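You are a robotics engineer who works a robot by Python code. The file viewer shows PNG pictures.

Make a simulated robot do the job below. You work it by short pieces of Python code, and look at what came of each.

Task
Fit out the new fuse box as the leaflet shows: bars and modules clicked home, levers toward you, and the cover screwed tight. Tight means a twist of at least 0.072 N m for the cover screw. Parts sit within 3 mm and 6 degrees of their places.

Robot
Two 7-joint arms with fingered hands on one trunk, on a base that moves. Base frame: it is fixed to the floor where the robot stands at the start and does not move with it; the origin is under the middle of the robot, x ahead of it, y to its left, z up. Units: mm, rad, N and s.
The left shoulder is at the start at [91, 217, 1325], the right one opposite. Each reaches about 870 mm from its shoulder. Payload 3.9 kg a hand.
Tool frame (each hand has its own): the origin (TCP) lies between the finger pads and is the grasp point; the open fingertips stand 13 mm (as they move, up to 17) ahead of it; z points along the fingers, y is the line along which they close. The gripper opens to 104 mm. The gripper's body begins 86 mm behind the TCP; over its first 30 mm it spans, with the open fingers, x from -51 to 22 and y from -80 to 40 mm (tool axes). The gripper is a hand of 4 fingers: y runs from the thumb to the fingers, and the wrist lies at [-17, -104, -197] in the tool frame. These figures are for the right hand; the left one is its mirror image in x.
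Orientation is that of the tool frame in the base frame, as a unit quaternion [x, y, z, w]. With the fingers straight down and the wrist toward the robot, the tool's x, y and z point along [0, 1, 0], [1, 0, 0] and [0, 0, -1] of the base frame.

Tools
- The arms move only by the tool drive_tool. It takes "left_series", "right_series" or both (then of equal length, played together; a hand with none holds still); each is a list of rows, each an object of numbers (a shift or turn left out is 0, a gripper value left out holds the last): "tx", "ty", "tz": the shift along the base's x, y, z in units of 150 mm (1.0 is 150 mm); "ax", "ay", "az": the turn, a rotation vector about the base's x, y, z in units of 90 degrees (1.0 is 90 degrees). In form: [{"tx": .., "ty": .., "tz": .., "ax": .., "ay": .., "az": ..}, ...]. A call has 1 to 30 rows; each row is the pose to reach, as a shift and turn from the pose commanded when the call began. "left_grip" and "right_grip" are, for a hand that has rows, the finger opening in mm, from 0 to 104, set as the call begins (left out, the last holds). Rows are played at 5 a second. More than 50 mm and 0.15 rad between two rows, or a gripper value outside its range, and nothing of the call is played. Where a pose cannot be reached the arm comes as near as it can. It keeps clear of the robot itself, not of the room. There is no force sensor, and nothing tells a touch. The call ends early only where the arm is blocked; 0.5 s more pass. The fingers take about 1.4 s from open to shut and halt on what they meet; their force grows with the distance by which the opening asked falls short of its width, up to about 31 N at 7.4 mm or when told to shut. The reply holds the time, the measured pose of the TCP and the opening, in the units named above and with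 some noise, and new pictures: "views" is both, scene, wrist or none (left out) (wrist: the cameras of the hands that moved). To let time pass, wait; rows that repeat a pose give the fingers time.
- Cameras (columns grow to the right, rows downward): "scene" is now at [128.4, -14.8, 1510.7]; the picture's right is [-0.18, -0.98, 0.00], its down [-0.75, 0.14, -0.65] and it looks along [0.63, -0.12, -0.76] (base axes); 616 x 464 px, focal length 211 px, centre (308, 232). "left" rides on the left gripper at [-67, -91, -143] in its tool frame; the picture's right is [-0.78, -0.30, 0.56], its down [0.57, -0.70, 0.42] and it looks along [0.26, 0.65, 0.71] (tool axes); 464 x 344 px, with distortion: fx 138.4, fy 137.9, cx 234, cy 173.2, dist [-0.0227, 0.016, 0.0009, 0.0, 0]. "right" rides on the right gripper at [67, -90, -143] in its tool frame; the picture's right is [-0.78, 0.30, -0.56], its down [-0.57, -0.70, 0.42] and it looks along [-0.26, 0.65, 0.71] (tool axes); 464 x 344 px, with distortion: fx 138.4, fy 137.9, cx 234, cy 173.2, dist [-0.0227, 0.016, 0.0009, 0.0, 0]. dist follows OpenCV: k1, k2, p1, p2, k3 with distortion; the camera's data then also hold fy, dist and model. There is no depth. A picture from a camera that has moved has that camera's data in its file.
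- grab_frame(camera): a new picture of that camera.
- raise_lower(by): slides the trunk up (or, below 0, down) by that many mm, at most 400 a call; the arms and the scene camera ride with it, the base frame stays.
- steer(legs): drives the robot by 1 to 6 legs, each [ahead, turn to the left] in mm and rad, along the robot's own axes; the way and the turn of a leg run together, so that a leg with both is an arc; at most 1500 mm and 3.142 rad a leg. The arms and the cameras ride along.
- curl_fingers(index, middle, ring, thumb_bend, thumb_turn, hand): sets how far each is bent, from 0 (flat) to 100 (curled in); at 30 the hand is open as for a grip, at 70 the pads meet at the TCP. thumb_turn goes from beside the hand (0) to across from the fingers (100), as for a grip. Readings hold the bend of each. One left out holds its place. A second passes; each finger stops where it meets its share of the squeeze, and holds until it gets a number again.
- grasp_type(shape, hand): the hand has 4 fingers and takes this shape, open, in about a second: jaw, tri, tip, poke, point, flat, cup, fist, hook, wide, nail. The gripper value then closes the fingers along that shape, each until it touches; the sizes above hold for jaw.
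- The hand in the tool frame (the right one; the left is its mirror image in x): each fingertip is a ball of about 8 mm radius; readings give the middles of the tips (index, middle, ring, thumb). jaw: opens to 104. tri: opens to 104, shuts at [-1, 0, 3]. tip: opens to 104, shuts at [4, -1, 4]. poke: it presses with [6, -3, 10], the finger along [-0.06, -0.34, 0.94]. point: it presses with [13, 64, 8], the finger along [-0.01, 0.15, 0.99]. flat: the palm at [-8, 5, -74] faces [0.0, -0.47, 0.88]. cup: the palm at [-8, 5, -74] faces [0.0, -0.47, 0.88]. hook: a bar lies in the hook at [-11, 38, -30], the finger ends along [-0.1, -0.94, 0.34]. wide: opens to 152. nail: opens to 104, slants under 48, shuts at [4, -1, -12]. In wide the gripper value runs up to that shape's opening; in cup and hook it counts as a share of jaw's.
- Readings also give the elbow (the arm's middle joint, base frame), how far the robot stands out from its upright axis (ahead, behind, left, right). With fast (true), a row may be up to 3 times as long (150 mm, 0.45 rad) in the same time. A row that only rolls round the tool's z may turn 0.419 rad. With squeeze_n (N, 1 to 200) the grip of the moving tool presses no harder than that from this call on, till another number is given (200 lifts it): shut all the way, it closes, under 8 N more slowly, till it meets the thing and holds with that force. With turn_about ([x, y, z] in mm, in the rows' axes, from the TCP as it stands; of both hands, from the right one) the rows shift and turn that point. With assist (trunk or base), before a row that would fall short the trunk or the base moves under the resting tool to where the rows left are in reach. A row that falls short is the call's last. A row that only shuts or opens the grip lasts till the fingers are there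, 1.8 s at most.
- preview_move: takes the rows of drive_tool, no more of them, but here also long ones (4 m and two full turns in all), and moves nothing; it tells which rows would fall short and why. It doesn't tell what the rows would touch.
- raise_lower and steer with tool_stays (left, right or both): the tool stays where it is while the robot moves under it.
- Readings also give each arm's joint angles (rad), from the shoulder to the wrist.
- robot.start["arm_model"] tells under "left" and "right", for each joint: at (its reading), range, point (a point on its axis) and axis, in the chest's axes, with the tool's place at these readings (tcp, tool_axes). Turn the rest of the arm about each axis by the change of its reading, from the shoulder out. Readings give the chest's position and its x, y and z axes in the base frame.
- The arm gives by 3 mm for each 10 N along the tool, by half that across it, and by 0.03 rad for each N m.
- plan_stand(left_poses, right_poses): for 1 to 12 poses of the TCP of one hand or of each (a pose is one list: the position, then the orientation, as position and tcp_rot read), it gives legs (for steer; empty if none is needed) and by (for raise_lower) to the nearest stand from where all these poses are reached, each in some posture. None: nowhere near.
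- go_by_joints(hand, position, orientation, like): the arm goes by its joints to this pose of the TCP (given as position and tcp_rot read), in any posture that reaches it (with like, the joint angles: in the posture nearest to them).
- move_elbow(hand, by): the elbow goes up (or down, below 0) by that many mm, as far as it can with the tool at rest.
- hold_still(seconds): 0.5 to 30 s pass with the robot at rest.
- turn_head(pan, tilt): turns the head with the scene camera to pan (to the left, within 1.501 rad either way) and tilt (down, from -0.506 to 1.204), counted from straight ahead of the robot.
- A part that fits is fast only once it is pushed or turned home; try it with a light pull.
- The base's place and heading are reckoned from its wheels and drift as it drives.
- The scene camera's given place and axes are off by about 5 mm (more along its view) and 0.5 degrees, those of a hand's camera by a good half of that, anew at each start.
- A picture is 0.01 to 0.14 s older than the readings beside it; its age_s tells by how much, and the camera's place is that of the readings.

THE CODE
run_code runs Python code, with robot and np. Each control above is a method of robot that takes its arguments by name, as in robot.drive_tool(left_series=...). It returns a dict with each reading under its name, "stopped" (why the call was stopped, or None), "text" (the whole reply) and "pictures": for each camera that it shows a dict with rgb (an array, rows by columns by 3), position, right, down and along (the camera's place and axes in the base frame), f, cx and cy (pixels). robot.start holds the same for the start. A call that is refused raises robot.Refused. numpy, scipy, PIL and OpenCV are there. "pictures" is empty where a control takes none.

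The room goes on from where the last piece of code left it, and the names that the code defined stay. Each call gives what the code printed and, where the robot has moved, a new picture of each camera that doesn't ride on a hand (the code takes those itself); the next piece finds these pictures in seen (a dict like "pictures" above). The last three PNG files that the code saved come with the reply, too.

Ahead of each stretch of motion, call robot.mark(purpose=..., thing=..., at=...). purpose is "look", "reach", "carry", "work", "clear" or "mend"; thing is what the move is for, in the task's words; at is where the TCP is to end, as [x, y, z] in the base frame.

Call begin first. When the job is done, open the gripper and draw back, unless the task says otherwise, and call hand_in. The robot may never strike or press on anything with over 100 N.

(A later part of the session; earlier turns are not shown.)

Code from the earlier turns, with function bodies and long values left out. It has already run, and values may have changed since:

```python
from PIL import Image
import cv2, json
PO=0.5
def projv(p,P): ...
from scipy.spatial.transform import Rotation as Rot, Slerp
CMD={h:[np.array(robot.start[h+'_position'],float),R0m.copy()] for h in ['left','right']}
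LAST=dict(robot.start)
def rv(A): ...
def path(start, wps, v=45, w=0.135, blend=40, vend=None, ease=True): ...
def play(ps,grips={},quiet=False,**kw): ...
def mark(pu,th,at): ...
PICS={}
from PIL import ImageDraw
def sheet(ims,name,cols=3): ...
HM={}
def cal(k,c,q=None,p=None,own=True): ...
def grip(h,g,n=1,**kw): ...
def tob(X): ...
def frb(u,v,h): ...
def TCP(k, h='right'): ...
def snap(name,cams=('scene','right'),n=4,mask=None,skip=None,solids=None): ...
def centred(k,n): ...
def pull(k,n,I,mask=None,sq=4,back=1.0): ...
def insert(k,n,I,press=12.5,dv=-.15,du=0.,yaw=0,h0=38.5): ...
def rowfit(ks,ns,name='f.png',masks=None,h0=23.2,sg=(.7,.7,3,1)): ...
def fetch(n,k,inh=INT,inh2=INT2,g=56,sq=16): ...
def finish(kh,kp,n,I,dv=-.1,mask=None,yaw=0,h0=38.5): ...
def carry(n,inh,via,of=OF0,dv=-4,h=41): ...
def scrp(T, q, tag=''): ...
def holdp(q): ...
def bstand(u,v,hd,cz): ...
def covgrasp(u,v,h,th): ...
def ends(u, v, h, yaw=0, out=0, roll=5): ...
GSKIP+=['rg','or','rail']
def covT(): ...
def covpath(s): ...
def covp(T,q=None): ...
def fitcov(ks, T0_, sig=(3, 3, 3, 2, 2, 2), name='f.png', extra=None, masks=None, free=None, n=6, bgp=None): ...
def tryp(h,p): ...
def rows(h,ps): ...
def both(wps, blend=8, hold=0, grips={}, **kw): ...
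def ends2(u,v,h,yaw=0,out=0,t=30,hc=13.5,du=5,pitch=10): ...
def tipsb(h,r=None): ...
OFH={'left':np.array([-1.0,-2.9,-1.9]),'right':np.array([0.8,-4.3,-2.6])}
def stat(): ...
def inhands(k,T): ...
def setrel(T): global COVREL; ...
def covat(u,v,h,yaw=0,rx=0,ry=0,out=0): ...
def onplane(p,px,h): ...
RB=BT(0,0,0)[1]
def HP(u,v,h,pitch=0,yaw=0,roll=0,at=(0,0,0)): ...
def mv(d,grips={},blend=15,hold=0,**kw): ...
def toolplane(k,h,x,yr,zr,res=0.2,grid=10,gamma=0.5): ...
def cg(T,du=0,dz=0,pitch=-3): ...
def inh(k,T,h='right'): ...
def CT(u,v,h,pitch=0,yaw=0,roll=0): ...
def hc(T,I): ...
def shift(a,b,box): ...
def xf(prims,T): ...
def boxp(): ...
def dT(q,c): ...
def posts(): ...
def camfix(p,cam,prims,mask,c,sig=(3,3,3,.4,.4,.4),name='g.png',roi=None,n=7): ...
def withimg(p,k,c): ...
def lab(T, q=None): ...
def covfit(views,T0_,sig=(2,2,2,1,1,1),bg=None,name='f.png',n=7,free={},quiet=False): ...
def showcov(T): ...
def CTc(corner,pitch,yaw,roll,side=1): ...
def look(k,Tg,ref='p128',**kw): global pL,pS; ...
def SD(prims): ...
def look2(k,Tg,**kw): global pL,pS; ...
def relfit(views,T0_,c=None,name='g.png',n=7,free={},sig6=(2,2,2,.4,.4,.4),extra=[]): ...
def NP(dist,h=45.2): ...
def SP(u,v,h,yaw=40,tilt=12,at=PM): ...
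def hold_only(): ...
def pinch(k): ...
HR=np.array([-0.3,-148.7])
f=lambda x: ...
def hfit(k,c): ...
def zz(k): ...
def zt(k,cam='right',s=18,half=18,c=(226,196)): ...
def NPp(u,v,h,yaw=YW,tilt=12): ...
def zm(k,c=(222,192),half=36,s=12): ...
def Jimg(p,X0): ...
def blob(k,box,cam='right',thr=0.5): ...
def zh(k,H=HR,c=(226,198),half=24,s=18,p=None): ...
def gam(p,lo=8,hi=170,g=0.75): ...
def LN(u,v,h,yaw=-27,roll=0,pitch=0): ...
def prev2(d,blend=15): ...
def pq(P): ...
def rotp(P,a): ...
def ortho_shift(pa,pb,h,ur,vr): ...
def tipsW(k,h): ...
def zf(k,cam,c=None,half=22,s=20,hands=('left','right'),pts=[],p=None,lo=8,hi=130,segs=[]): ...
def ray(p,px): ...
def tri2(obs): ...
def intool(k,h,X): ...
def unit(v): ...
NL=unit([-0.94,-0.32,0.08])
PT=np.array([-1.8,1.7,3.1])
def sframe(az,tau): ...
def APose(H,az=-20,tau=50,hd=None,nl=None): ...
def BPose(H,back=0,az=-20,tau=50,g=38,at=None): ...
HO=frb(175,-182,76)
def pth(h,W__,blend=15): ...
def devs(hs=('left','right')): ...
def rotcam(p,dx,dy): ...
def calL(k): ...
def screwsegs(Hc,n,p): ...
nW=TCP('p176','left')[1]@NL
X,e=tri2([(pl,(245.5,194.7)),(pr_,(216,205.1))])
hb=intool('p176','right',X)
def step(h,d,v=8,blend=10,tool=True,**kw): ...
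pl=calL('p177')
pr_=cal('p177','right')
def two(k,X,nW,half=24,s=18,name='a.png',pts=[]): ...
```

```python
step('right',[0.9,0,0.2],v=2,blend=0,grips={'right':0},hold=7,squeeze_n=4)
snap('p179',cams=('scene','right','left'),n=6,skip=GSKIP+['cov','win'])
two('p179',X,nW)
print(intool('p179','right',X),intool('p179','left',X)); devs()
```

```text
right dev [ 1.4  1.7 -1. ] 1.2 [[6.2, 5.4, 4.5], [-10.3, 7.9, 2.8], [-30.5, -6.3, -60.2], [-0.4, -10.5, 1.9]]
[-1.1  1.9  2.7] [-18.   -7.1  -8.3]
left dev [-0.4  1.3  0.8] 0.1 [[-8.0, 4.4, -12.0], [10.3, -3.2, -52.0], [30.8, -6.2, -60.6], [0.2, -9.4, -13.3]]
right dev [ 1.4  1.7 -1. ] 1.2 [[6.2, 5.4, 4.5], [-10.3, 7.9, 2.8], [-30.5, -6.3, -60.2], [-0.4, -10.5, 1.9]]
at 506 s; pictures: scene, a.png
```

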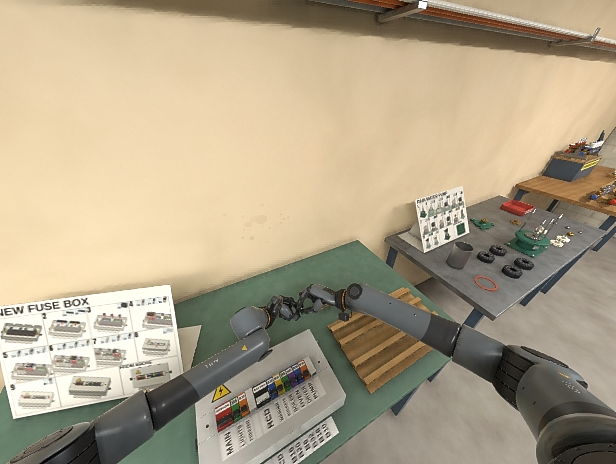

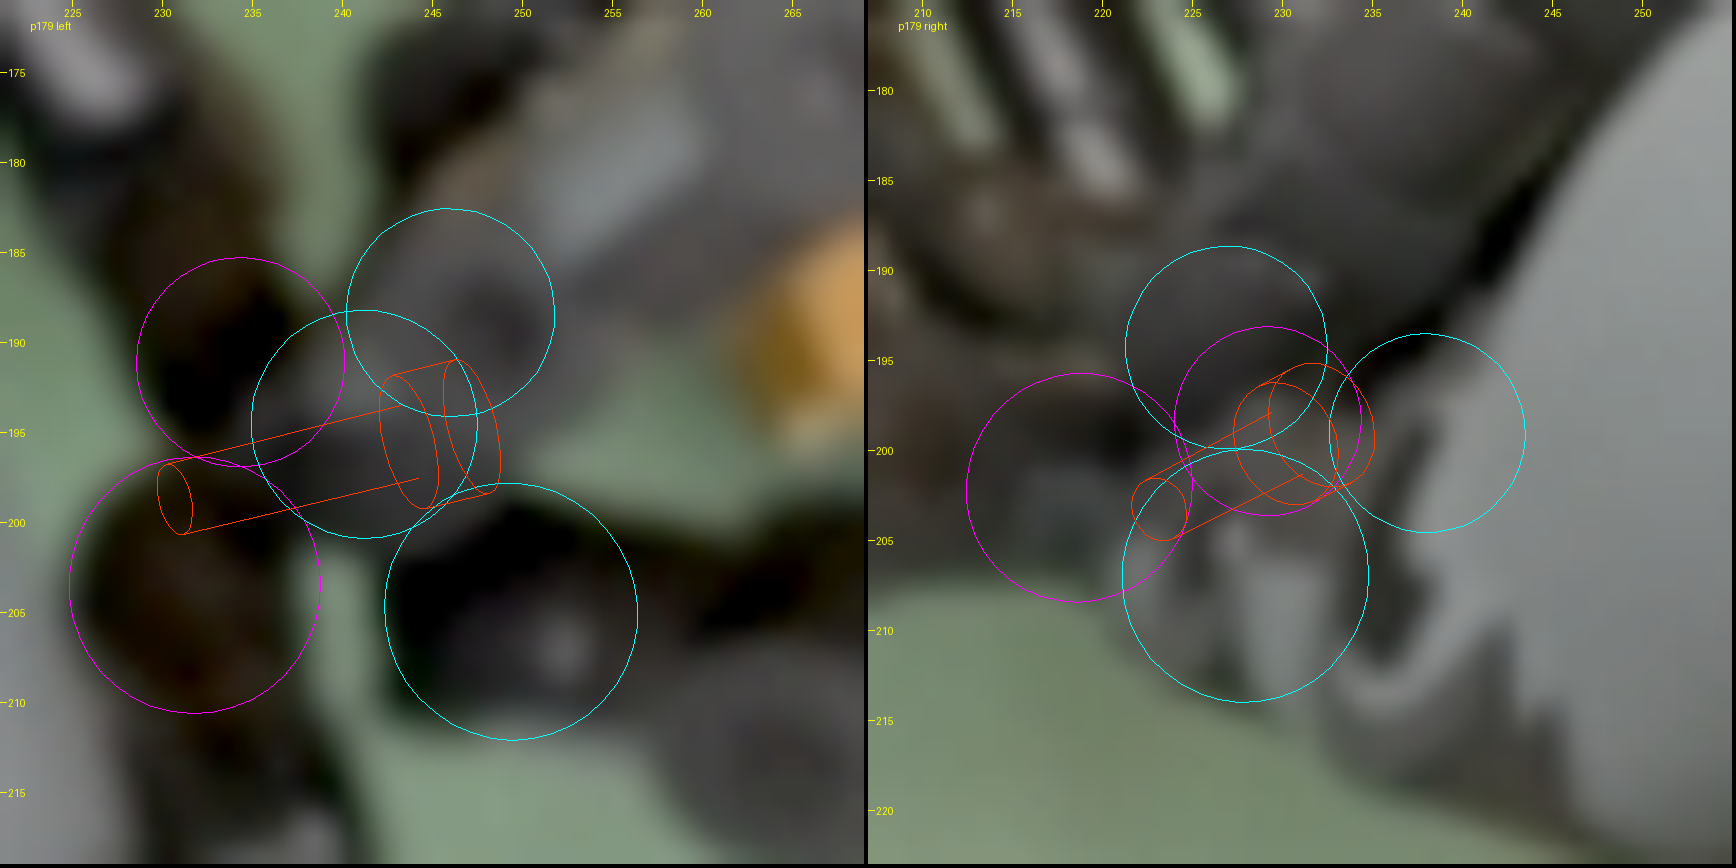

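```python
grip('left',6,3)
snap('p180',cams=('scene','right','left'),n=6,skip=GSKIP+['cov','win'])
two('p180',X,nW); devs()
```

```text
left t 507.7 pos [ 743.9 -260.4  896.9] err [-1.52 -1.98 -1.  ] roterr [ 0.25 -0.01 -0.24] grip 4.1 q [0.681, 0.414, -1.201, 1.328, 0.492, -0.393, 1.794] elb [474.0, 174.9, 1129.7]
left dev [-0.4  1.   0.9] 4.1 [[-8.2, 7.6, -11.6], [10.3, -3.2, -52.0], [30.8, -6.2, -60.6], [-0.5, -10.4, -12.8]]
right dev [-0.2  1.1  0.5] 1.1 [[6.2, 5.4, 4.5], [-10.3, 7.9, 2.8], [-30.5, -6.3, -60.2], [-0.4, -10.5, 1.9]]
at 508 s; pictures: scene, a.png
```

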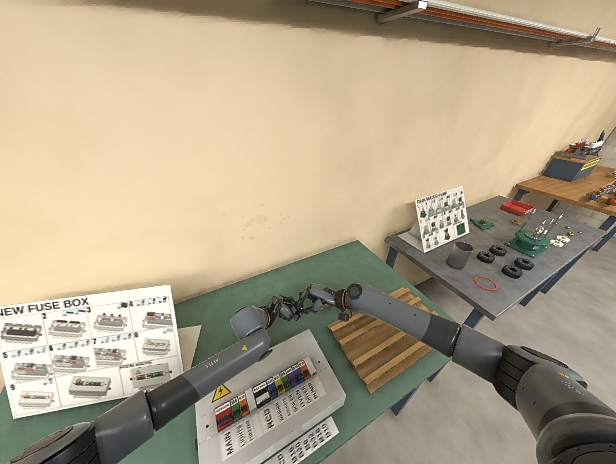

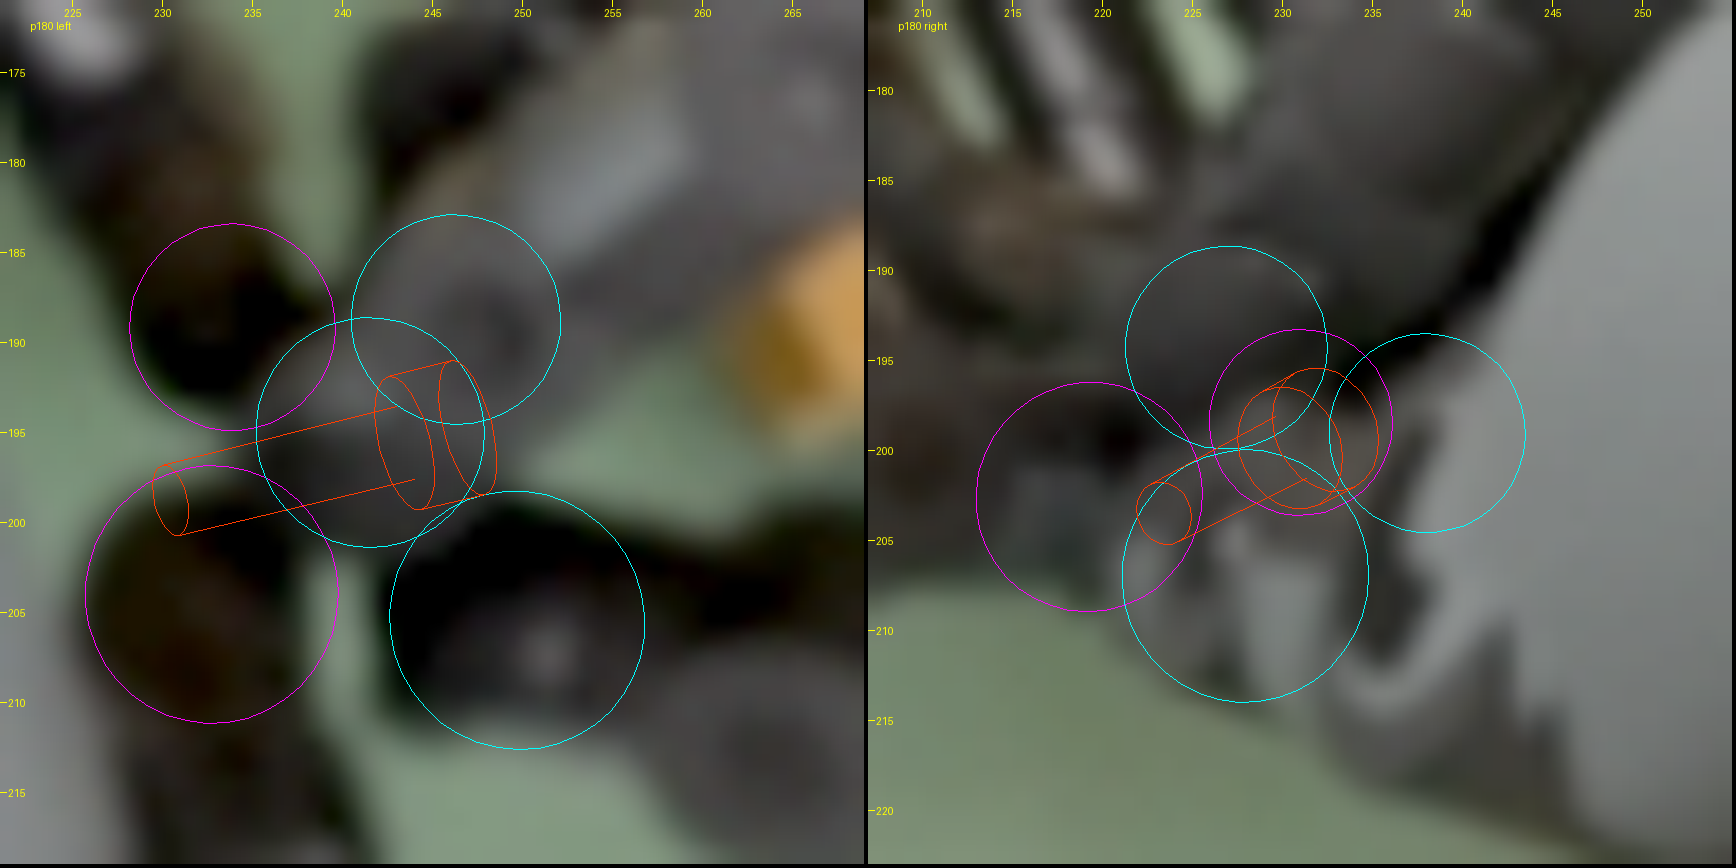

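```python
grip('left',14,1)
step('left',-NL*22,v=7,blend=10)
snap('p181',cams=('scene','right','left'),n=6,skip=GSKIP+['cov','win'])
two('p181',X,nW); devs()
```

```text
left t 508.5 pos [ 743.9 -260.3  896.9] err [-1.52 -1.88 -1.  ] roterr [ 0.25 -0.01 -0.24] grip 13.8 q [0.681, 0.414, -1.201, 1.328, 0.492, -0.393, 1.794] elb [474.0, 174.9, 1129.7]
left dev [-0.6  0.7  2.2] 14.0 [[-8.4, 14.7, -12.6], [11.1, -3.1, -45.9], [30.0, -6.5, -54.3], [-1.0, -15.3, -12.3]]
left dev [-0.6  0.7  2.2] 14.0 [[-8.4, 14.7, -12.6], [11.1, -3.1, -45.9], [30.0, -6.5, -54.3], [-1.0, -15.3, -12.3]]
right dev [-0.1  1.1  0.5] 0.0 [[6.2, 5.4, 4.5], [-10.3, 7.9, 2.8], [-29.7, -6.0, -60.9], [1.5, -8.5, 2.8]]
at 510 s; pictures: scene, a.png
```

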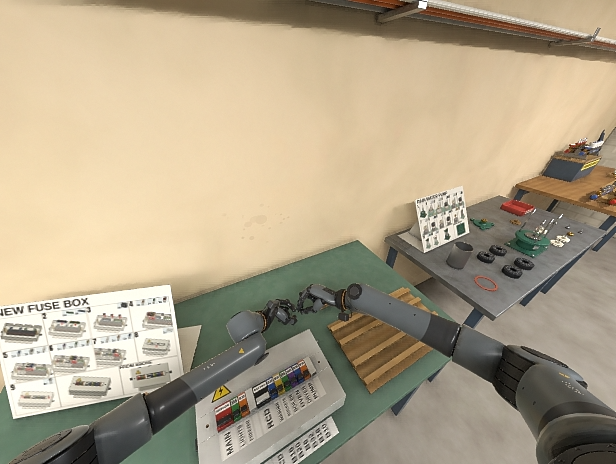

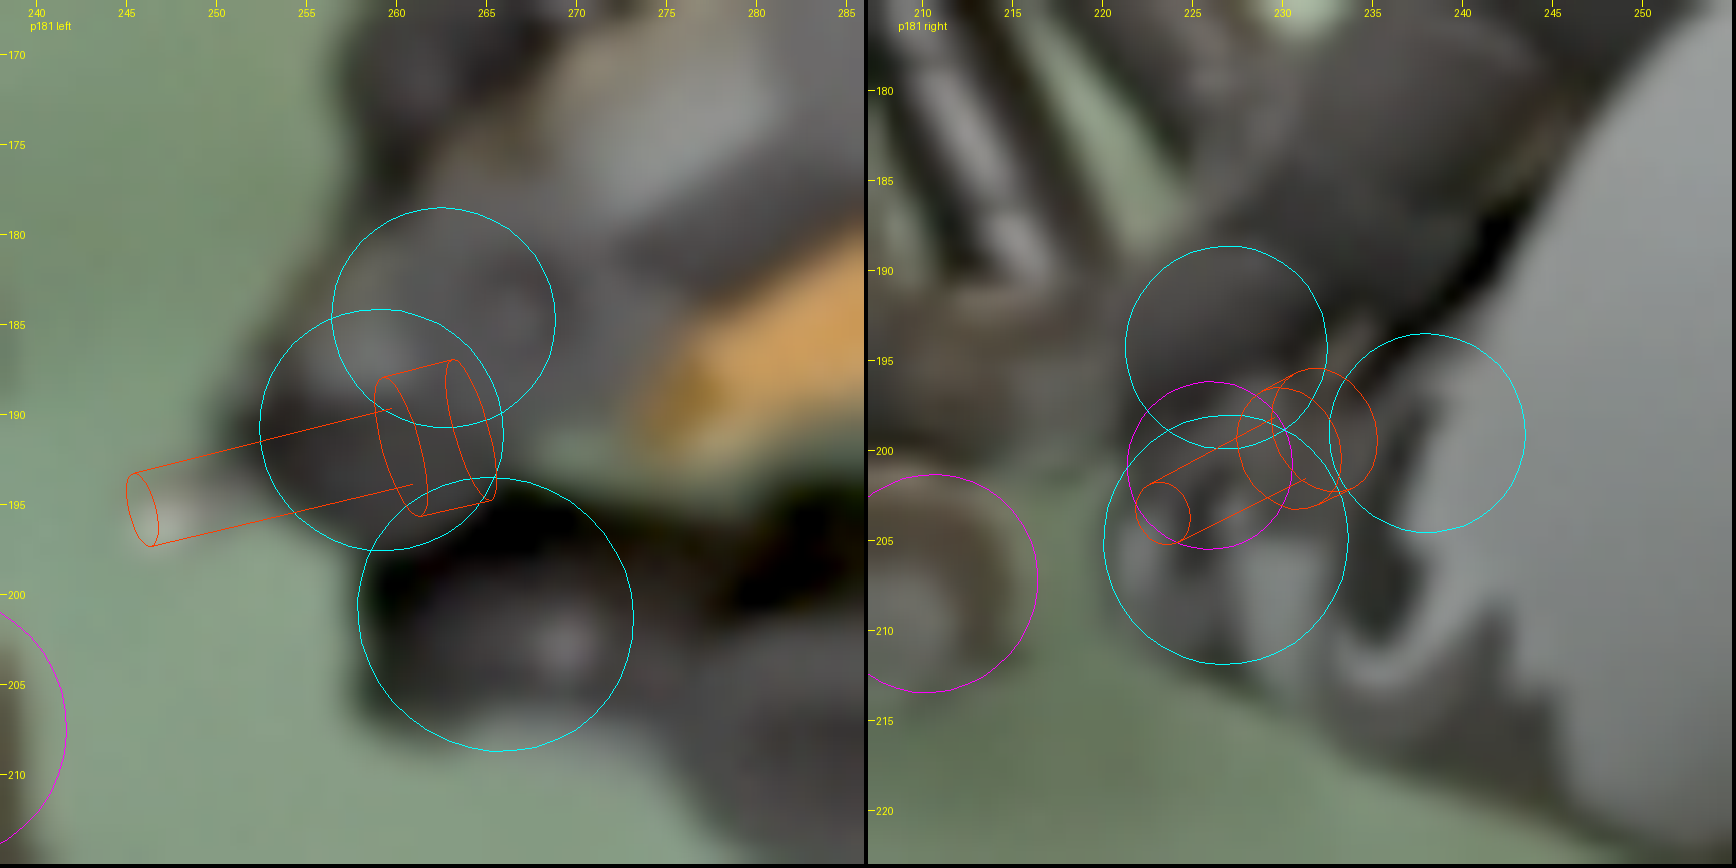

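```python
SPH=np.array([(8,8,3,8),(10,25,-12,10),(12,36,-30,11),(13,30,-60,12),(14,22,-88,14),(-11,8,3,8),(-11,25,-12,10),(-11,36,-30,11),(-11,30,-60,12),(-32,30,-22,12),(-31,8,-32,10),(-34,28,-55,12),(-36,20,-88,14),
 (0,-10,3,9),(0,-24,-15,11),(0,-40,-42,15),(0,-50,-75,17),(0,-55,-105,20),(0,-5,-105,24),(-28,-5,-105,24),(-5,-40,-125,28),(-25,-40,-125,28),(-17,-70,-150,32),(-17,-90,-175,42),(-17,-104,-197,55),(-17,-130,-230,52),(70,-100,-155,27),(35,-90,-160,16)],float)
def sph(h,pose):
    S=SPH.copy()
    if h=='left': S[:,0]*=-1
    return pose[0]+S[:,:3]@pose[1].T,S[:,3]
def tobv(X): return (X-frb(0,0,0))@RB
def boxd(B,lo,hi): return np.linalg.norm(np.maximum(np.maximum(np.array(lo)-B,B-np.array(hi)),0),axis=1)
OBST=[((-100,-170,0),(100,170,71.5)),((-22,-128,0),(22,128,91)),((-159,-900,-40),(479,900,0)),((-140,-620,0),(114,-250,22)),((140,160,0),(330,560,270)),((-30,440,0),(60,600,245))]
def envclear(h,pose):
    C,r=sph(h,pose); B=tobv(C); return min((boxd(B,*o)-r).min() for o in OBST)
def hclear(pl_,pr__):
    C,r=sph('left',pl_); D,s=sph('right',pr__); return (np.linalg.norm(C[:,None]-D[None],axis=2)-r[:,None]-s[None]).min()
CAMP={'left':np.array([-67,-91,-143.]),'right':np.array([67,-90,-143.])}
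CAMA={'left':np.array([[-0.78,-0.30,0.56],[0.57,-0.70,0.42],[0.26,0.65,0.71]]),'right':np.array([[-0.78,0.30,-0.56],[-0.57,-0.70,0.42],[-0.26,0.65,0.71]])}
def shoulder(h):
    c=np.array(LAST['chest position']); ax=np.array(LAST['chest axes']); return c+ax.T@np.array([91,217 if h=='left' else -217,18.])
def viewsearch(h,tgt,azs,els,ds,others,Aref,nb=6,mind=22,N=2500,wrot=0.25):
    rng=np.random.default_rng(0); out=[]; sh=shoulder(h)
    hm=cv2.dilate((HM[h]>0).astype(np.uint8),np.ones((25,25),np.uint8))
    for i in range(N*8):
        az=rng.uniform(*azs); el=rng.uniform(*els); d=rng.uniform(*ds)
        A=Rot.from_rotvec(rng.normal(size=3)*0.6).as_matrix()@Aref
        w=RB@np.array([np.cos(np.radians(el))*np.cos(np.radians(az)),np.cos(np.radians(el))*np.sin(np.radians(az)),np.sin(np.radians(el))])
        c=CAMA[h]@(A.T@-w)
        if c[2]<0.3: continue
        x=234+138*c[0]/c[2]; y=173+138*c[1]/c[2]
        if not(45<x<419 and 40<y<304) or hm[int(y),int(x)]: continue
        P=tgt+d*w-A@CAMP[h]; pose=(P,A)
        wr=P+A@np.array([17 if h=='left' else -17,-104,-197.]); dw=np.linalg.norm(wr-sh)
        if not 340<dw<610: continue
        if envclear(h,pose)<15: continue
        cl=min([(hclear(pose,o) if h=='left' else hclear(o,pose)) for o in others]+[999])
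        if cl<mind: continue
        res=138/(d*c[2]); ang=np.linalg.norm(rv(A@Aref.T))
        out.append((np.log(res)-wrot*ang,res,ang,az,el,d,x,y,cl,dw,pose))
    out.sort(key=lambda t:-t[0])
    for o in out[:nb]: print(np.round(o[1:10],2),tob(o[10][0]).round(0),'z',(RB.T@o[10][1][:,2]).round(2),'y',(RB.T@o[10][1][:,1]).round(2))
    return [o[10] for o in out[:nb]]
TIPB=intool('p181','right',X-20.3*nW); AXB=TCP('p181','right')[1].T@-nW; print(TIPB,AXB.round(3),tob(calL('p181')['position']).round(0),tob(shoulder('left')).round(0),tob(shoulder('right')).round(0))
def BI(u,v,h,yaw=40): return HP(u,v,h,yaw=yaw,at=TIPB)
oth=[BI(*HR,69),BI(*HR,85),BI(50,-165,100)]
V1=viewsearch('left',frb(*HR,71.5),(50,70),(32,42),(100,180),oth,CMD['left'][1])
print(); V2=viewsearch('left',frb(*HR,71.5),(145,160),(28,38),(90,170),oth[:2],CMD['left'][1])
```

```text
[-1.8  2.3 23.9] [0. 0. 1.] [140. -79. 200.] [-237.  257.  511.] [-337. -166.  511.]
[  1.73   1.15  65.93  36.85 144.68 417.78 271.67  35.32 558.05] [ 138. -189.   97.] z [-0.1  -0.78 -0.62] y [ 0.52 -0.57  0.64]
[  1.48   1.08  58.41  39.04 161.31 409.9  256.27  44.82 560.14] [ 142. -181.   84.] z [-0.19 -0.68 -0.71] y [ 0.54 -0.68  0.5 ]
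[  1.42   0.96  68.48  39.5  175.44 403.82 292.    44.87 530.14] [ 147. -156.  106.] z [-0.09 -0.79 -0.61] y [ 0.68 -0.5   0.54]
[  1.36   0.89  50.26  32.3  169.72 403.67 246.4   70.26 587.84] [ 143. -170.   47.] z [-0.37 -0.63 -0.68] y [ 0.64 -0.7   0.3 ]
[  1.39   1.08  66.57  39.75 169.19 379.2  295.37  24.15 551.21] [ 129. -182.  116.] z [-0.2  -0.81 -0.56] y [ 0.57 -0.56  0.6 ]
[  1.47   1.39  59.31  40.   162.85 417.97 102.13  56.55 527.89] [ 165. -112.   43.] z [ 0.02 -0.12 -0.99] y [ 0.42 -0.9   0.12]

[  1.86   1.56 158.21  28.67 137.66 416.25 288.99  51.29 483.82] [ 56. -36. 142.] z [ 0.91 -0.14 -0.38] y [0.4  0.28 0.87]
[  1.8    1.5  148.61  35.59 138.52 408.04 284.24  31.42 447.74] [ 85. -77. 159.] z [ 0.83 -0.31 -0.46] y [ 0.47 -0.06  0.88]
[  1.6    1.37 149.1   32.9  151.71 394.22 292.14  50.12 461.53] [ 67. -43. 135.] z [ 0.84 -0.32 -0.45] y [0.53 0.29 0.79]
[  1.62   1.58 159.81  28.52 162.7  418.48 300.53  63.82 475.97] [ 31. -23. 151.] z [ 0.93 -0.12 -0.36] y [0.38 0.35 0.86]
[  1.39   1.47 152.46  32.51 153.82 367.95 265.35  26.64 440.52] [ 67. -81. 157.] z [ 0.81 -0.34 -0.49] y [ 0.49 -0.08  0.87]
[  1.41   1.69 152.43  33.37 148.24 319.39  40.47  68.36 493.51] [-107. -268.  107.] z [ 0.34 -0.89  0.31] y [ 0.17 -0.27 -0.95]
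at 510 s; pictures: none, as the robot has not moved
```

```python
def chk(ps,show_=True):
    n=max(len(p) for p in ps.values()); q={h:(list(ps[h])+[ps[h][-1]]*(n-len(ps[h])) if h in ps else [tuple(CMD[h])]*n) for h in ('left','right')}
    hc=[hclear(a,b) for a,b in zip(q['left'],q['right'])]
    print('n',n,'hand-hand',np.round(hc).astype(int).tolist())
    for h in ps: print(h,'env',[int(envclear(h,x)) for x in q[h]])
    ix=np.round(np.linspace(0,n-1,min(n,30))).astype(int)
    r=robot.preview_move(**{h+'_series':rows(h,[q[h][i] for i in ix]) for h in ps}); print([l for l in r['text'].split('\n') if 'fingertips' not in l])
OFH['right']=OFH['right']+RB@np.array([0.6,1.6,0.]); OFH['left']=OFH['left']+RB@np.array([0,0.9,1.2])
Pn=CMD['right'][0]+OFH['right']
pR=pth('right',[((Pn+35*nW,CMD['right'][1]),15),(BI(95,-245,105,yaw=30),30),(BI(10,-175,100),28),(BI(HR[0],HR[1],88),12),(BI(HR[0],HR[1],78),7)],blend=20)
pL=[tuple(CMD['left'])]*3+pth('left',[(V1[2],30)],blend=20)
chk({'left':pL,'right':pR})
```

```text
n 17 hand-hand [25, 38, 52, 60, 66, 72, 75, 77, 76, 74, 71, 77, 80, 78, 75, 73, 72]
left env [9, 9, 9, 14, 25, 31, 28, 27, 27, 28, 28, 25, 25, 25, 25, 25, 25]
right env [44, 50, 58, 58, 59, 63, 66, 72, 67, 55, 47, 44, 32, 22, 13, 7, 4]
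['every row is in reach']
at 510 s; pictures: scene
```

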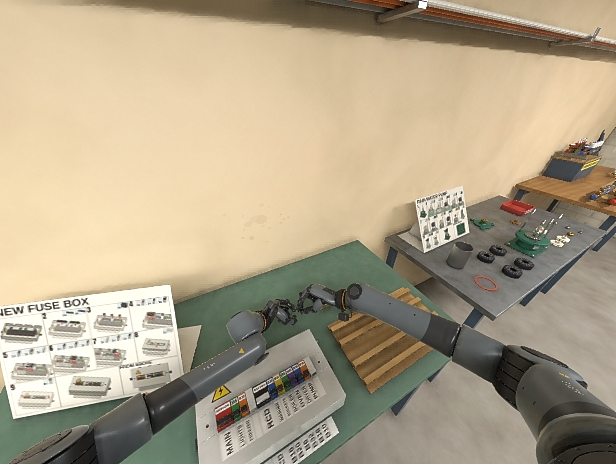

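```python
mark('carry','first cover screw',BI(*HR,69)[0])
play({'left':pL,'right':pR}); devs()
snap('p182',cams=('scene','right','left'),n=6,skip=GSKIP+['cov','win'])
def scr(k):
    T=TCP(k,'right'); n=-T[1]@AXB; tip=T[0]+T[1]@TIPB; return tip+20.3*n,n,tip
Xh,nW,tipW=scr('p182'); print(tob(tipW).round(1))
two('p182',Xh,nW,half=36,s=12,pts=[frb(*HR,71.5)])
sheet([Image.fromarray(gam(PICS['p182'][c])['rgb']).resize((928,688),Image.BICUBIC) for c in ('left','right')],'b.png')
```

```text
left t 513.3 pos [ 710.5 -244.9  944.2] err [-2.45 -2.37 -2.12] roterr [ 0.28 -0.01  0.28] grip 14.0 q [0.41, 0.424, -0.995, 1.356, -0.086, 0.18, 1.283] elb [414.8, 202.2, 1088.8]
right t 513.3 pos [ 560.1 -254.8  942.4] err [-1.85 -3.08 -1.59] roterr [-0.23 -0.28  0.15] grip 0.0 q [0.365, 1.26, -1.07, 2.316, 0.632, -0.674, 0.367] elb [264.3, -580.9, 1240.4]
left dev [-1.4 -0.2 -1.4] 14.0 [[-8.4, 14.7, -12.6], [11.1, -3.1, -45.9], [30.0, -6.5, -54.3], [-1.0, -15.3, -12.3]]
right dev [-1.7 -0.4  0.8] 0.0 [[6.6, 4.3, 3.9], [-10.3, 7.9, 2.8], [-29.7, -6.0, -60.9], [0.4, -8.5, 2.5]]
[  -1.5 -149.1   78.2]
at 513 s; pictures: scene, a.png, b.png
```

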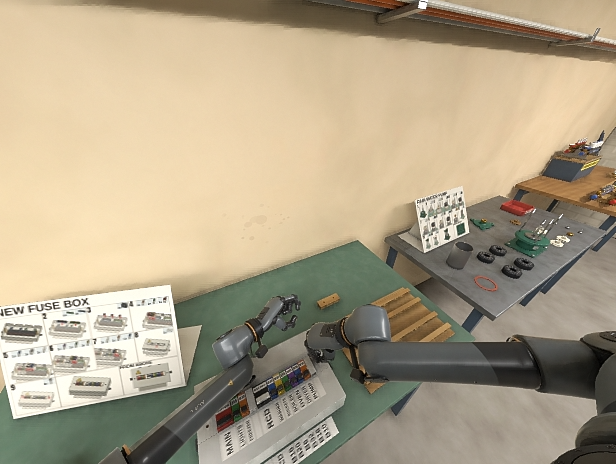

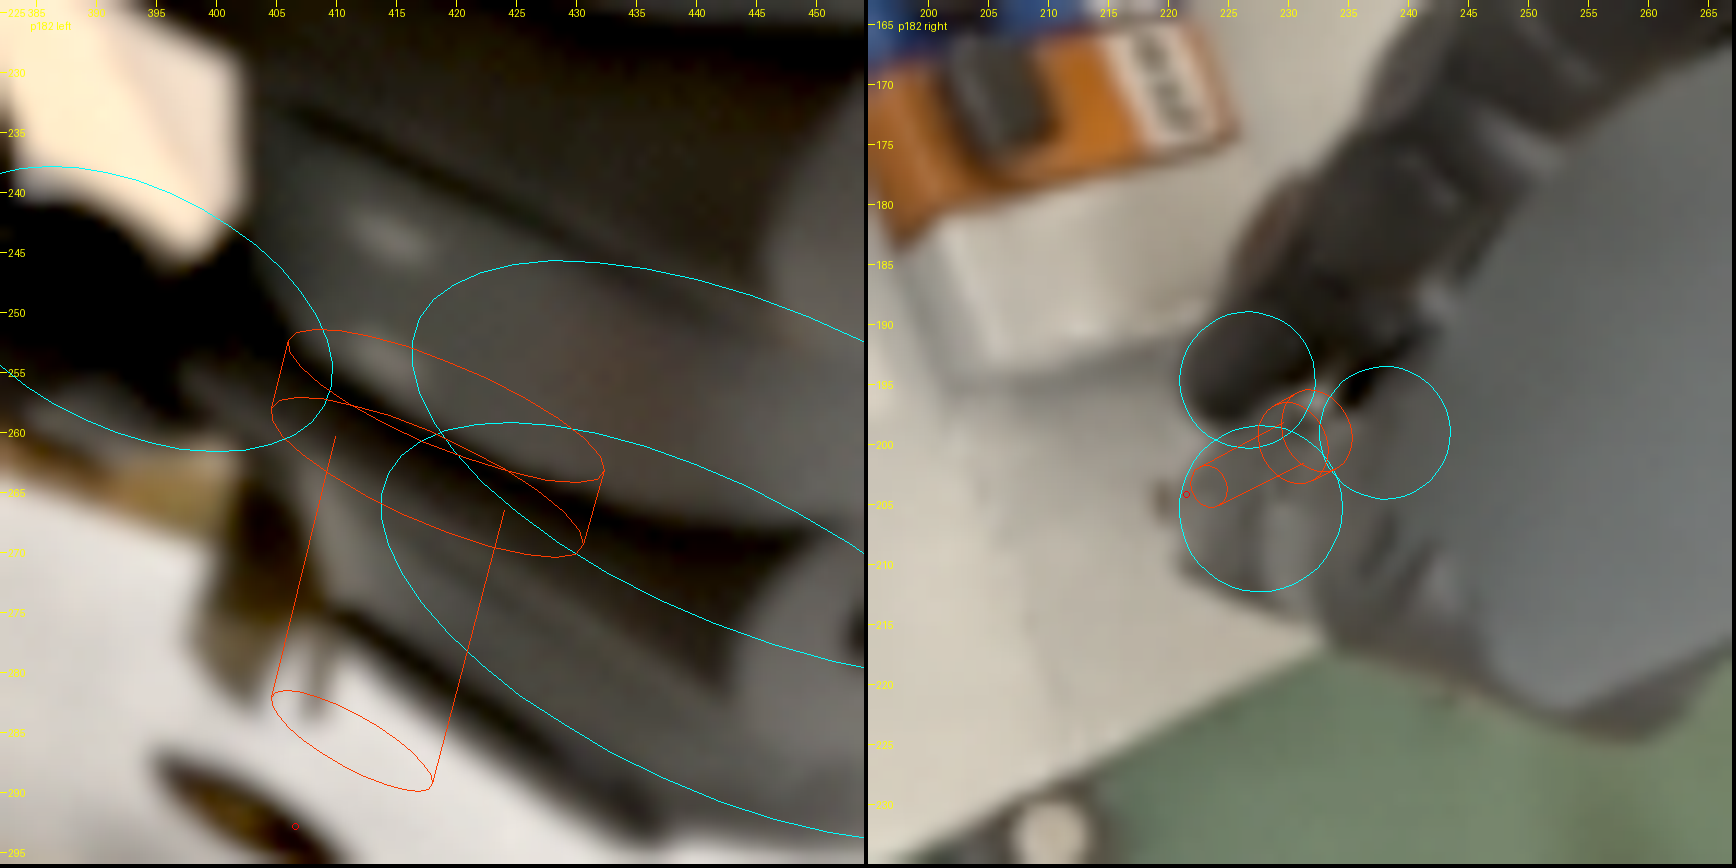

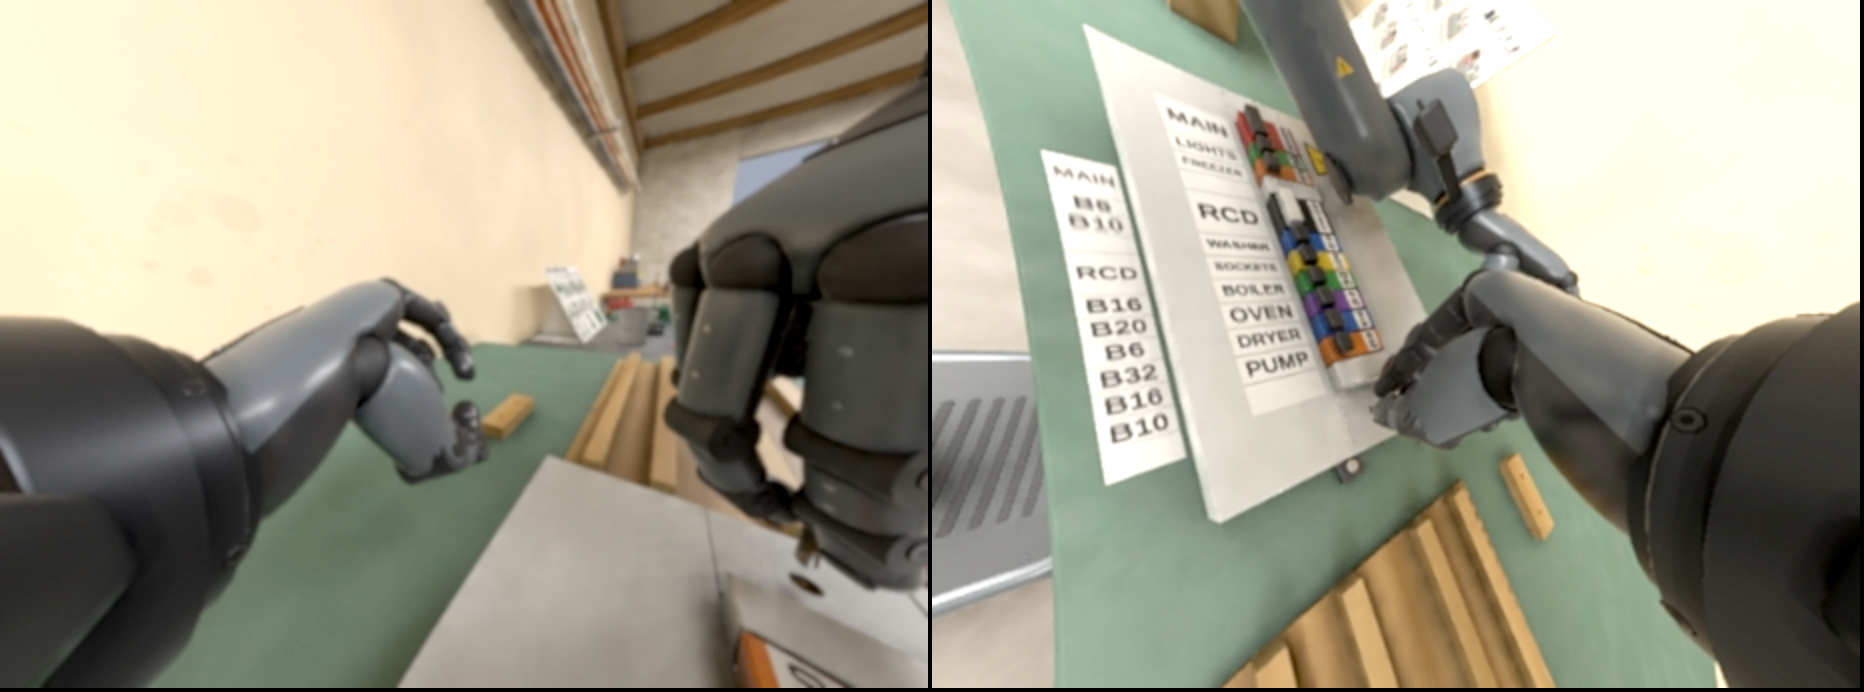

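```python
def vview(p,C,half=20,res=0.05,lo=0,hi=200,g=0.7,segs=[],grid=True,halfy=None):
    d=unit(C-p['position']); r=unit(np.cross(d,[0,0,1.])); upv=np.cross(r,d); hy=halfy or half
    xs=np.arange(-half,half,res)+res/2; ys=np.arange(hy,-hy,-res)-res/2; Xg,Yg=np.meshgrid(xs,ys)
    P=C+Xg.reshape(-1,1)*r+Yg.reshape(-1,1)*upv
    uv=projv(p,P).reshape(Xg.shape+(2,)).astype(np.float32)
    im=cv2.remap(p['rgb'].astype(np.float32),uv[...,0]-PO,uv[...,1]-PO,cv2.INTER_CUBIC)
    im=Image.fromarray((255*np.clip((im-lo)/(hi-lo),0,1)**g).astype(np.uint8)); dr=ImageDraw.Draw(im,'RGBA')
    D=np.linalg.norm(C-p['position'])
    def px(X):
        w=X-p['position']; w=w*D/(w@d); return ((w@r+half)/res,(hy-w@upv)/res)
    if grid:
        for t in np.arange(-int(half/5)*5,half,5): dr.line([((t+half)/res,0),((t+half)/res,im.height)],fill=(255,255,0,50)); dr.text(((t+half)/res+2,2),'%g'%t,fill=(255,0,255))
        for t in np.arange(-int(hy/5)*5,hy,5): dr.line([(0,(hy-t)/res),(im.width,(hy-t)/res)],fill=(255,255,0,50)); dr.text((2,(hy-t)/res-11),'%g'%t,fill=(255,0,255))
    for S in segs: dr.line([px(X) for X in S],fill=(255,60,0,200))
    return im,(RB.T@r,RB.T@upv,RB.T@d)
def ringb(u,v,h,r): return [frb(u+r*np.cos(t),v+r*np.sin(t),h) for t in np.linspace(0,2*np.pi,37)]
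pl=cal('p182','left')
def aim(p,X,px):
    a=ray(p,px); b=unit(X-p['position']); R_=Rot.from_rotvec(np.cross(a,b)).as_matrix(); q=dict(p)
    for k in('right','down','along'): q[k]=R_@p[k]
    return q
def darkc(p,c,half=10,thr=0.45):
    g=p['rgb'].astype(float).mean(2); x0,y0=int(c[0]),int(c[1]); w=g[y0-half:y0+half+1,x0-half:x0+half+1]
    t=np.percentile(w,75); m=(w<t*(1-thr)).astype(np.uint8); n,l=cv2.connectedComponents(m); L=l[half,half]
    mm=cv2.dilate((l==L).astype(np.uint8),np.ones((3,3),np.uint8)); ww=np.clip((t*0.9-w)/(t*0.5),0,1)*mm; yy,xx=np.mgrid[y0-half:y0+half+1,x0-half:x0+half+1]
    return np.array([(ww*xx).sum(),(ww*yy).sum()])/ww.sum()+PO
hc_=darkc(pl,(402,292),half=12); print(hc_,projv(pl,frb(*HR,71.5)))
pl1=aim(pl,frb(*HR,71.5),hc_)
im,ax=vview(pl1,frb(*HR,71.5),half=22,res=0.04,segs=[ringb(*HR,71.5,3.0)]+screwsegs(Xh,nW,pl1)); im.save('a.png'); print(np.round(ax,2))
```

```text
[403.05 292.46] [[402.94 288.03]]
[[-0.94  0.35  0.  ]
 [-0.22 -0.58  0.78]
 [-0.27 -0.73 -0.62]]
at 513 s; pictures: a.png
```

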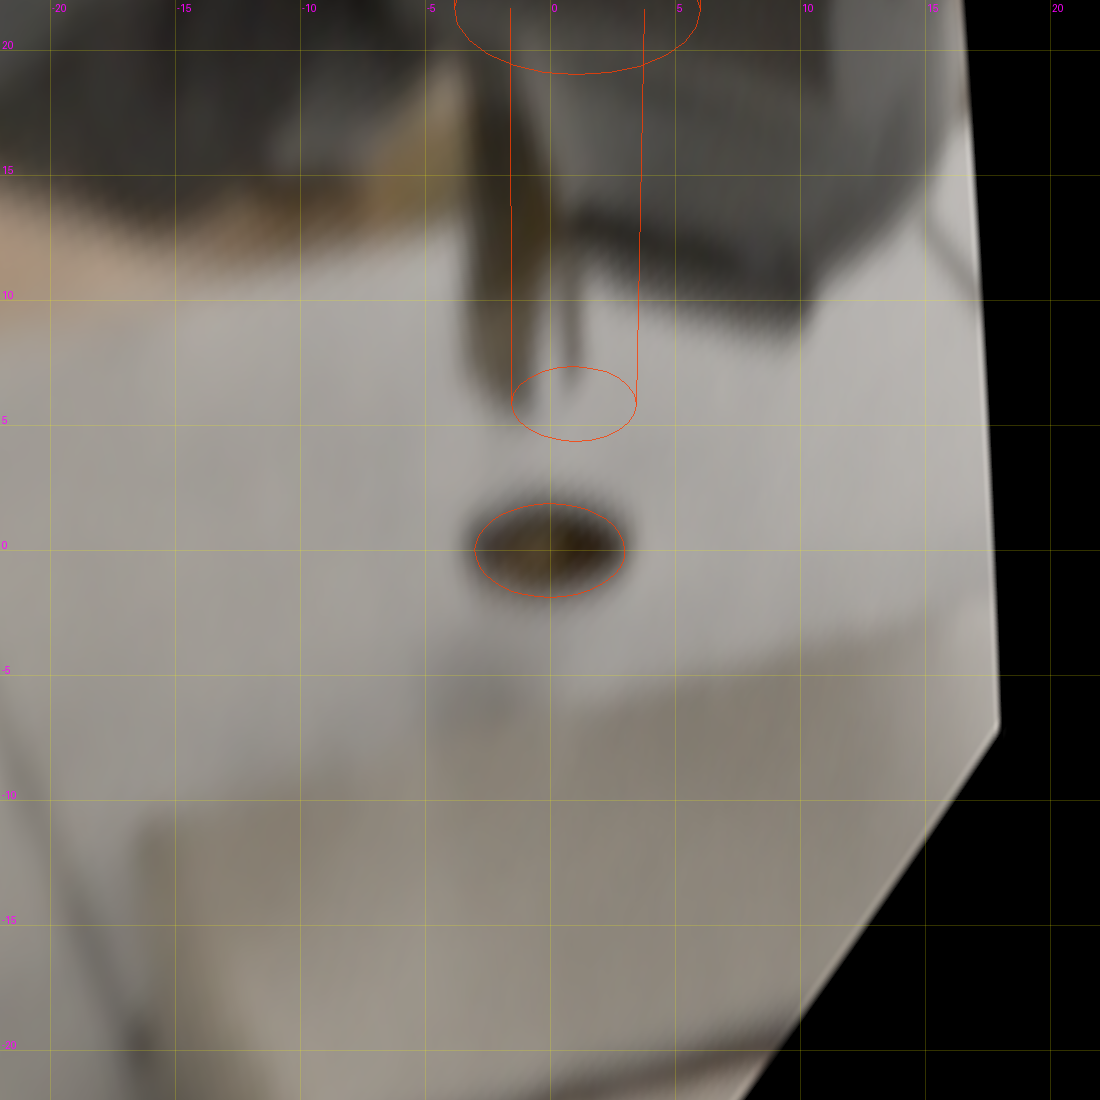

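```python
def rfit(k,extra_mask=None,show_=False):
    p=cal(k,'right'); g=p['rgb'].astype(float)
    mk=np.zeros(g.shape[:2],np.uint8)
    cv2.fillPoly(mk,[np.array([(464,140),(380,140),(320,140),(270,128),(232,158),(215,190),(215,215),(255,230),(298,212),(345,280),(370,344),(464,344)])],1)
    C,r=sph('left',TCP(k,'left'))
    T=TCP(k,'left'); el=np.array(PICS[k]['read']['left_elbow']); wr=T[0]+T[1]@np.array([17,-104,-197.])
    C=np.r_[C,np.linspace(wr,el,12)]; r=np.r_[r,np.full(12,58)]
    for c_,r_ in zip(C,r):
        d=unit(c_-p['position'])
        if d@p['along']<0.25: continue
        e1=unit(np.cross(d,[0,0,1.])); e2=np.cross(d,e1); P=np.array([c_+(r_+6)*(np.cos(t)*e1+np.sin(t)*e2) for t in np.linspace(0,6.28,16)])
        if ((P-p['position'])@p['along']).min()<8: continue
        cv2.fillPoly(mk,[np.round(np.clip(projv(p,P),-2000,2000)).astype(np.int32)],1)
    Tq,q=relfit([(p,'right',mk,None)],CT(0.3,-0.1,45.2,0),free={'du':0.01,'dv':0.01,'da':0.01},sig6=(3,3,2,.4,.4,.5),name='g.png' if show_ else '/tmp/g_.png')
    D=dT({a:q[a+'0'] for a in ('u','v','h','rx','ry','rz')},frb(0,0,60)); return D,q
D,q=rfit('p182',show_=True)
```

```text
du=-0.00(0.01), dv=-0.00(0.01), da=0.00(0.01), u0=-2.25(0.08), v0=-0.78(0.08), h0=1.82(0.11), rx0=-0.41(0.05), ry0=-0.09(0.10), rz0=0.02(0.05) rms [2.0] last 0.05
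holes [[0.29, 148.5, 71.5], [0.31, -148.7, 71.5]]
at 513 s; pictures: g.png
```

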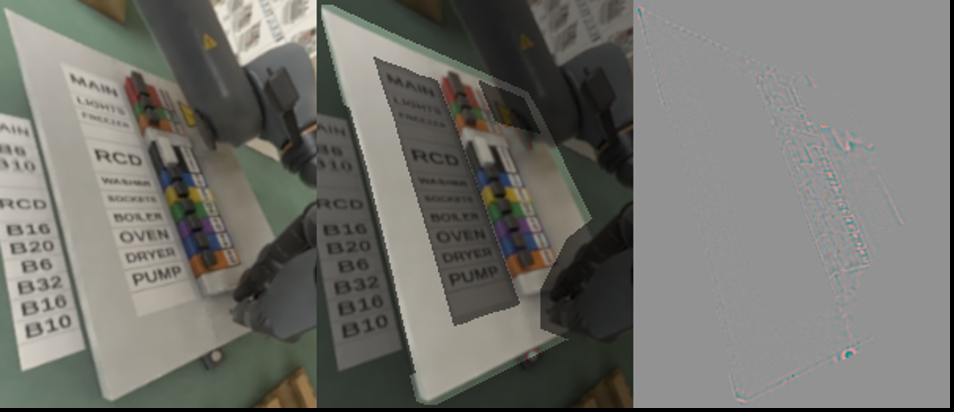

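```python
step('right',[-0.65,0.8,-5.0],v=3,blend=0,tool=False)
snap('p183',cams=('scene','right','left'),n=6,skip=GSKIP+['cov','win'])
def vv(k,H=HR,ref=None,half=13,res=0.03,**kw):
    p=aim(cal(k,'left'),frb(*H,71.5),hc_ if ref is None else ref)
    im,ax=vview(p,frb(*H,74.5) if False else frb(*H,71.5),half=half,halfy=16,res=res,segs=[ringb(*H,71.5,3.15)],**kw); ImageDraw.Draw(im).text((40,20),k,fill=(255,255,0)); return im
print(tob(scr('p183')[2]).round(2),tob(scr('p182')[2]).round(2))
sheet([vv('p182'),vv('p183')],'a.png')
```

```text
right dev [ 0.5 -0.6  1.6] 0.0 [[6.6, 4.3, 3.9], [-10.3, 7.9, 2.8], [-29.7, -6.0, -60.9], [0.4, -8.5, 2.5]]
[  -0.9  -148.58   74.05] [  -1.46 -149.11   78.2 ]
at 514 s; pictures: scene, a.png
```

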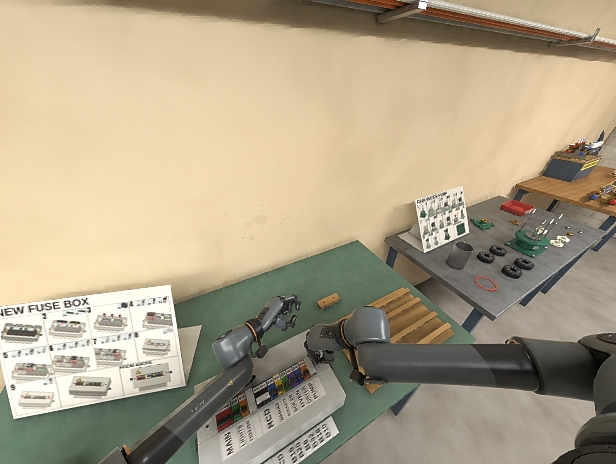

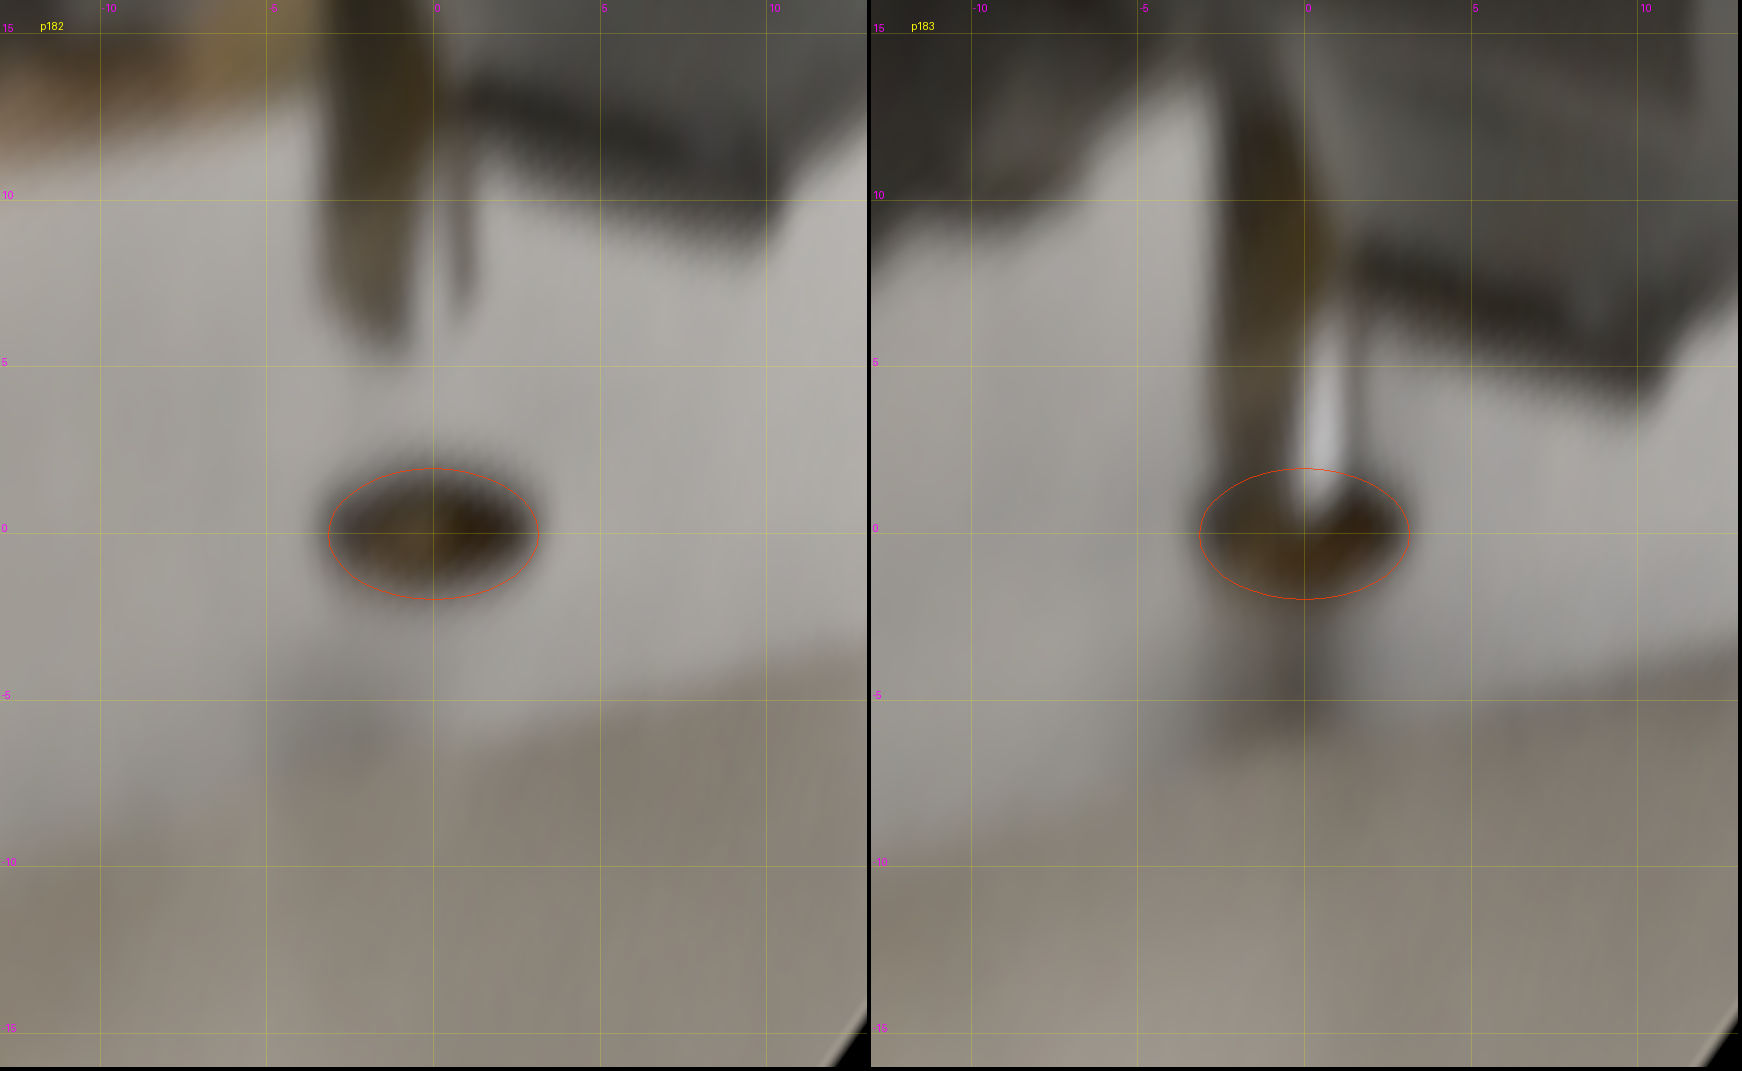

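```python
step('right',[-0.4,0.15,-3.5],v=1.8,blend=0,tool=False)
snap('p184',cams=('scene','right','left'),n=6,skip=GSKIP+['cov','win'])
print(tob(scr('p184')[2]).round(2))
sheet([vv('p183'),vv('p184')],'a.png')
```

```text
right dev [-0.   0.1  0.3] 1.4 [[6.3, 5.5, 4.1], [-10.3, 7.9, 2.8], [-29.7, -6.0, -60.9], [1.8, -7.7, 1.9]]
[  -1.45 -147.32   69.99]
at 515 s; pictures: scene, a.png
```

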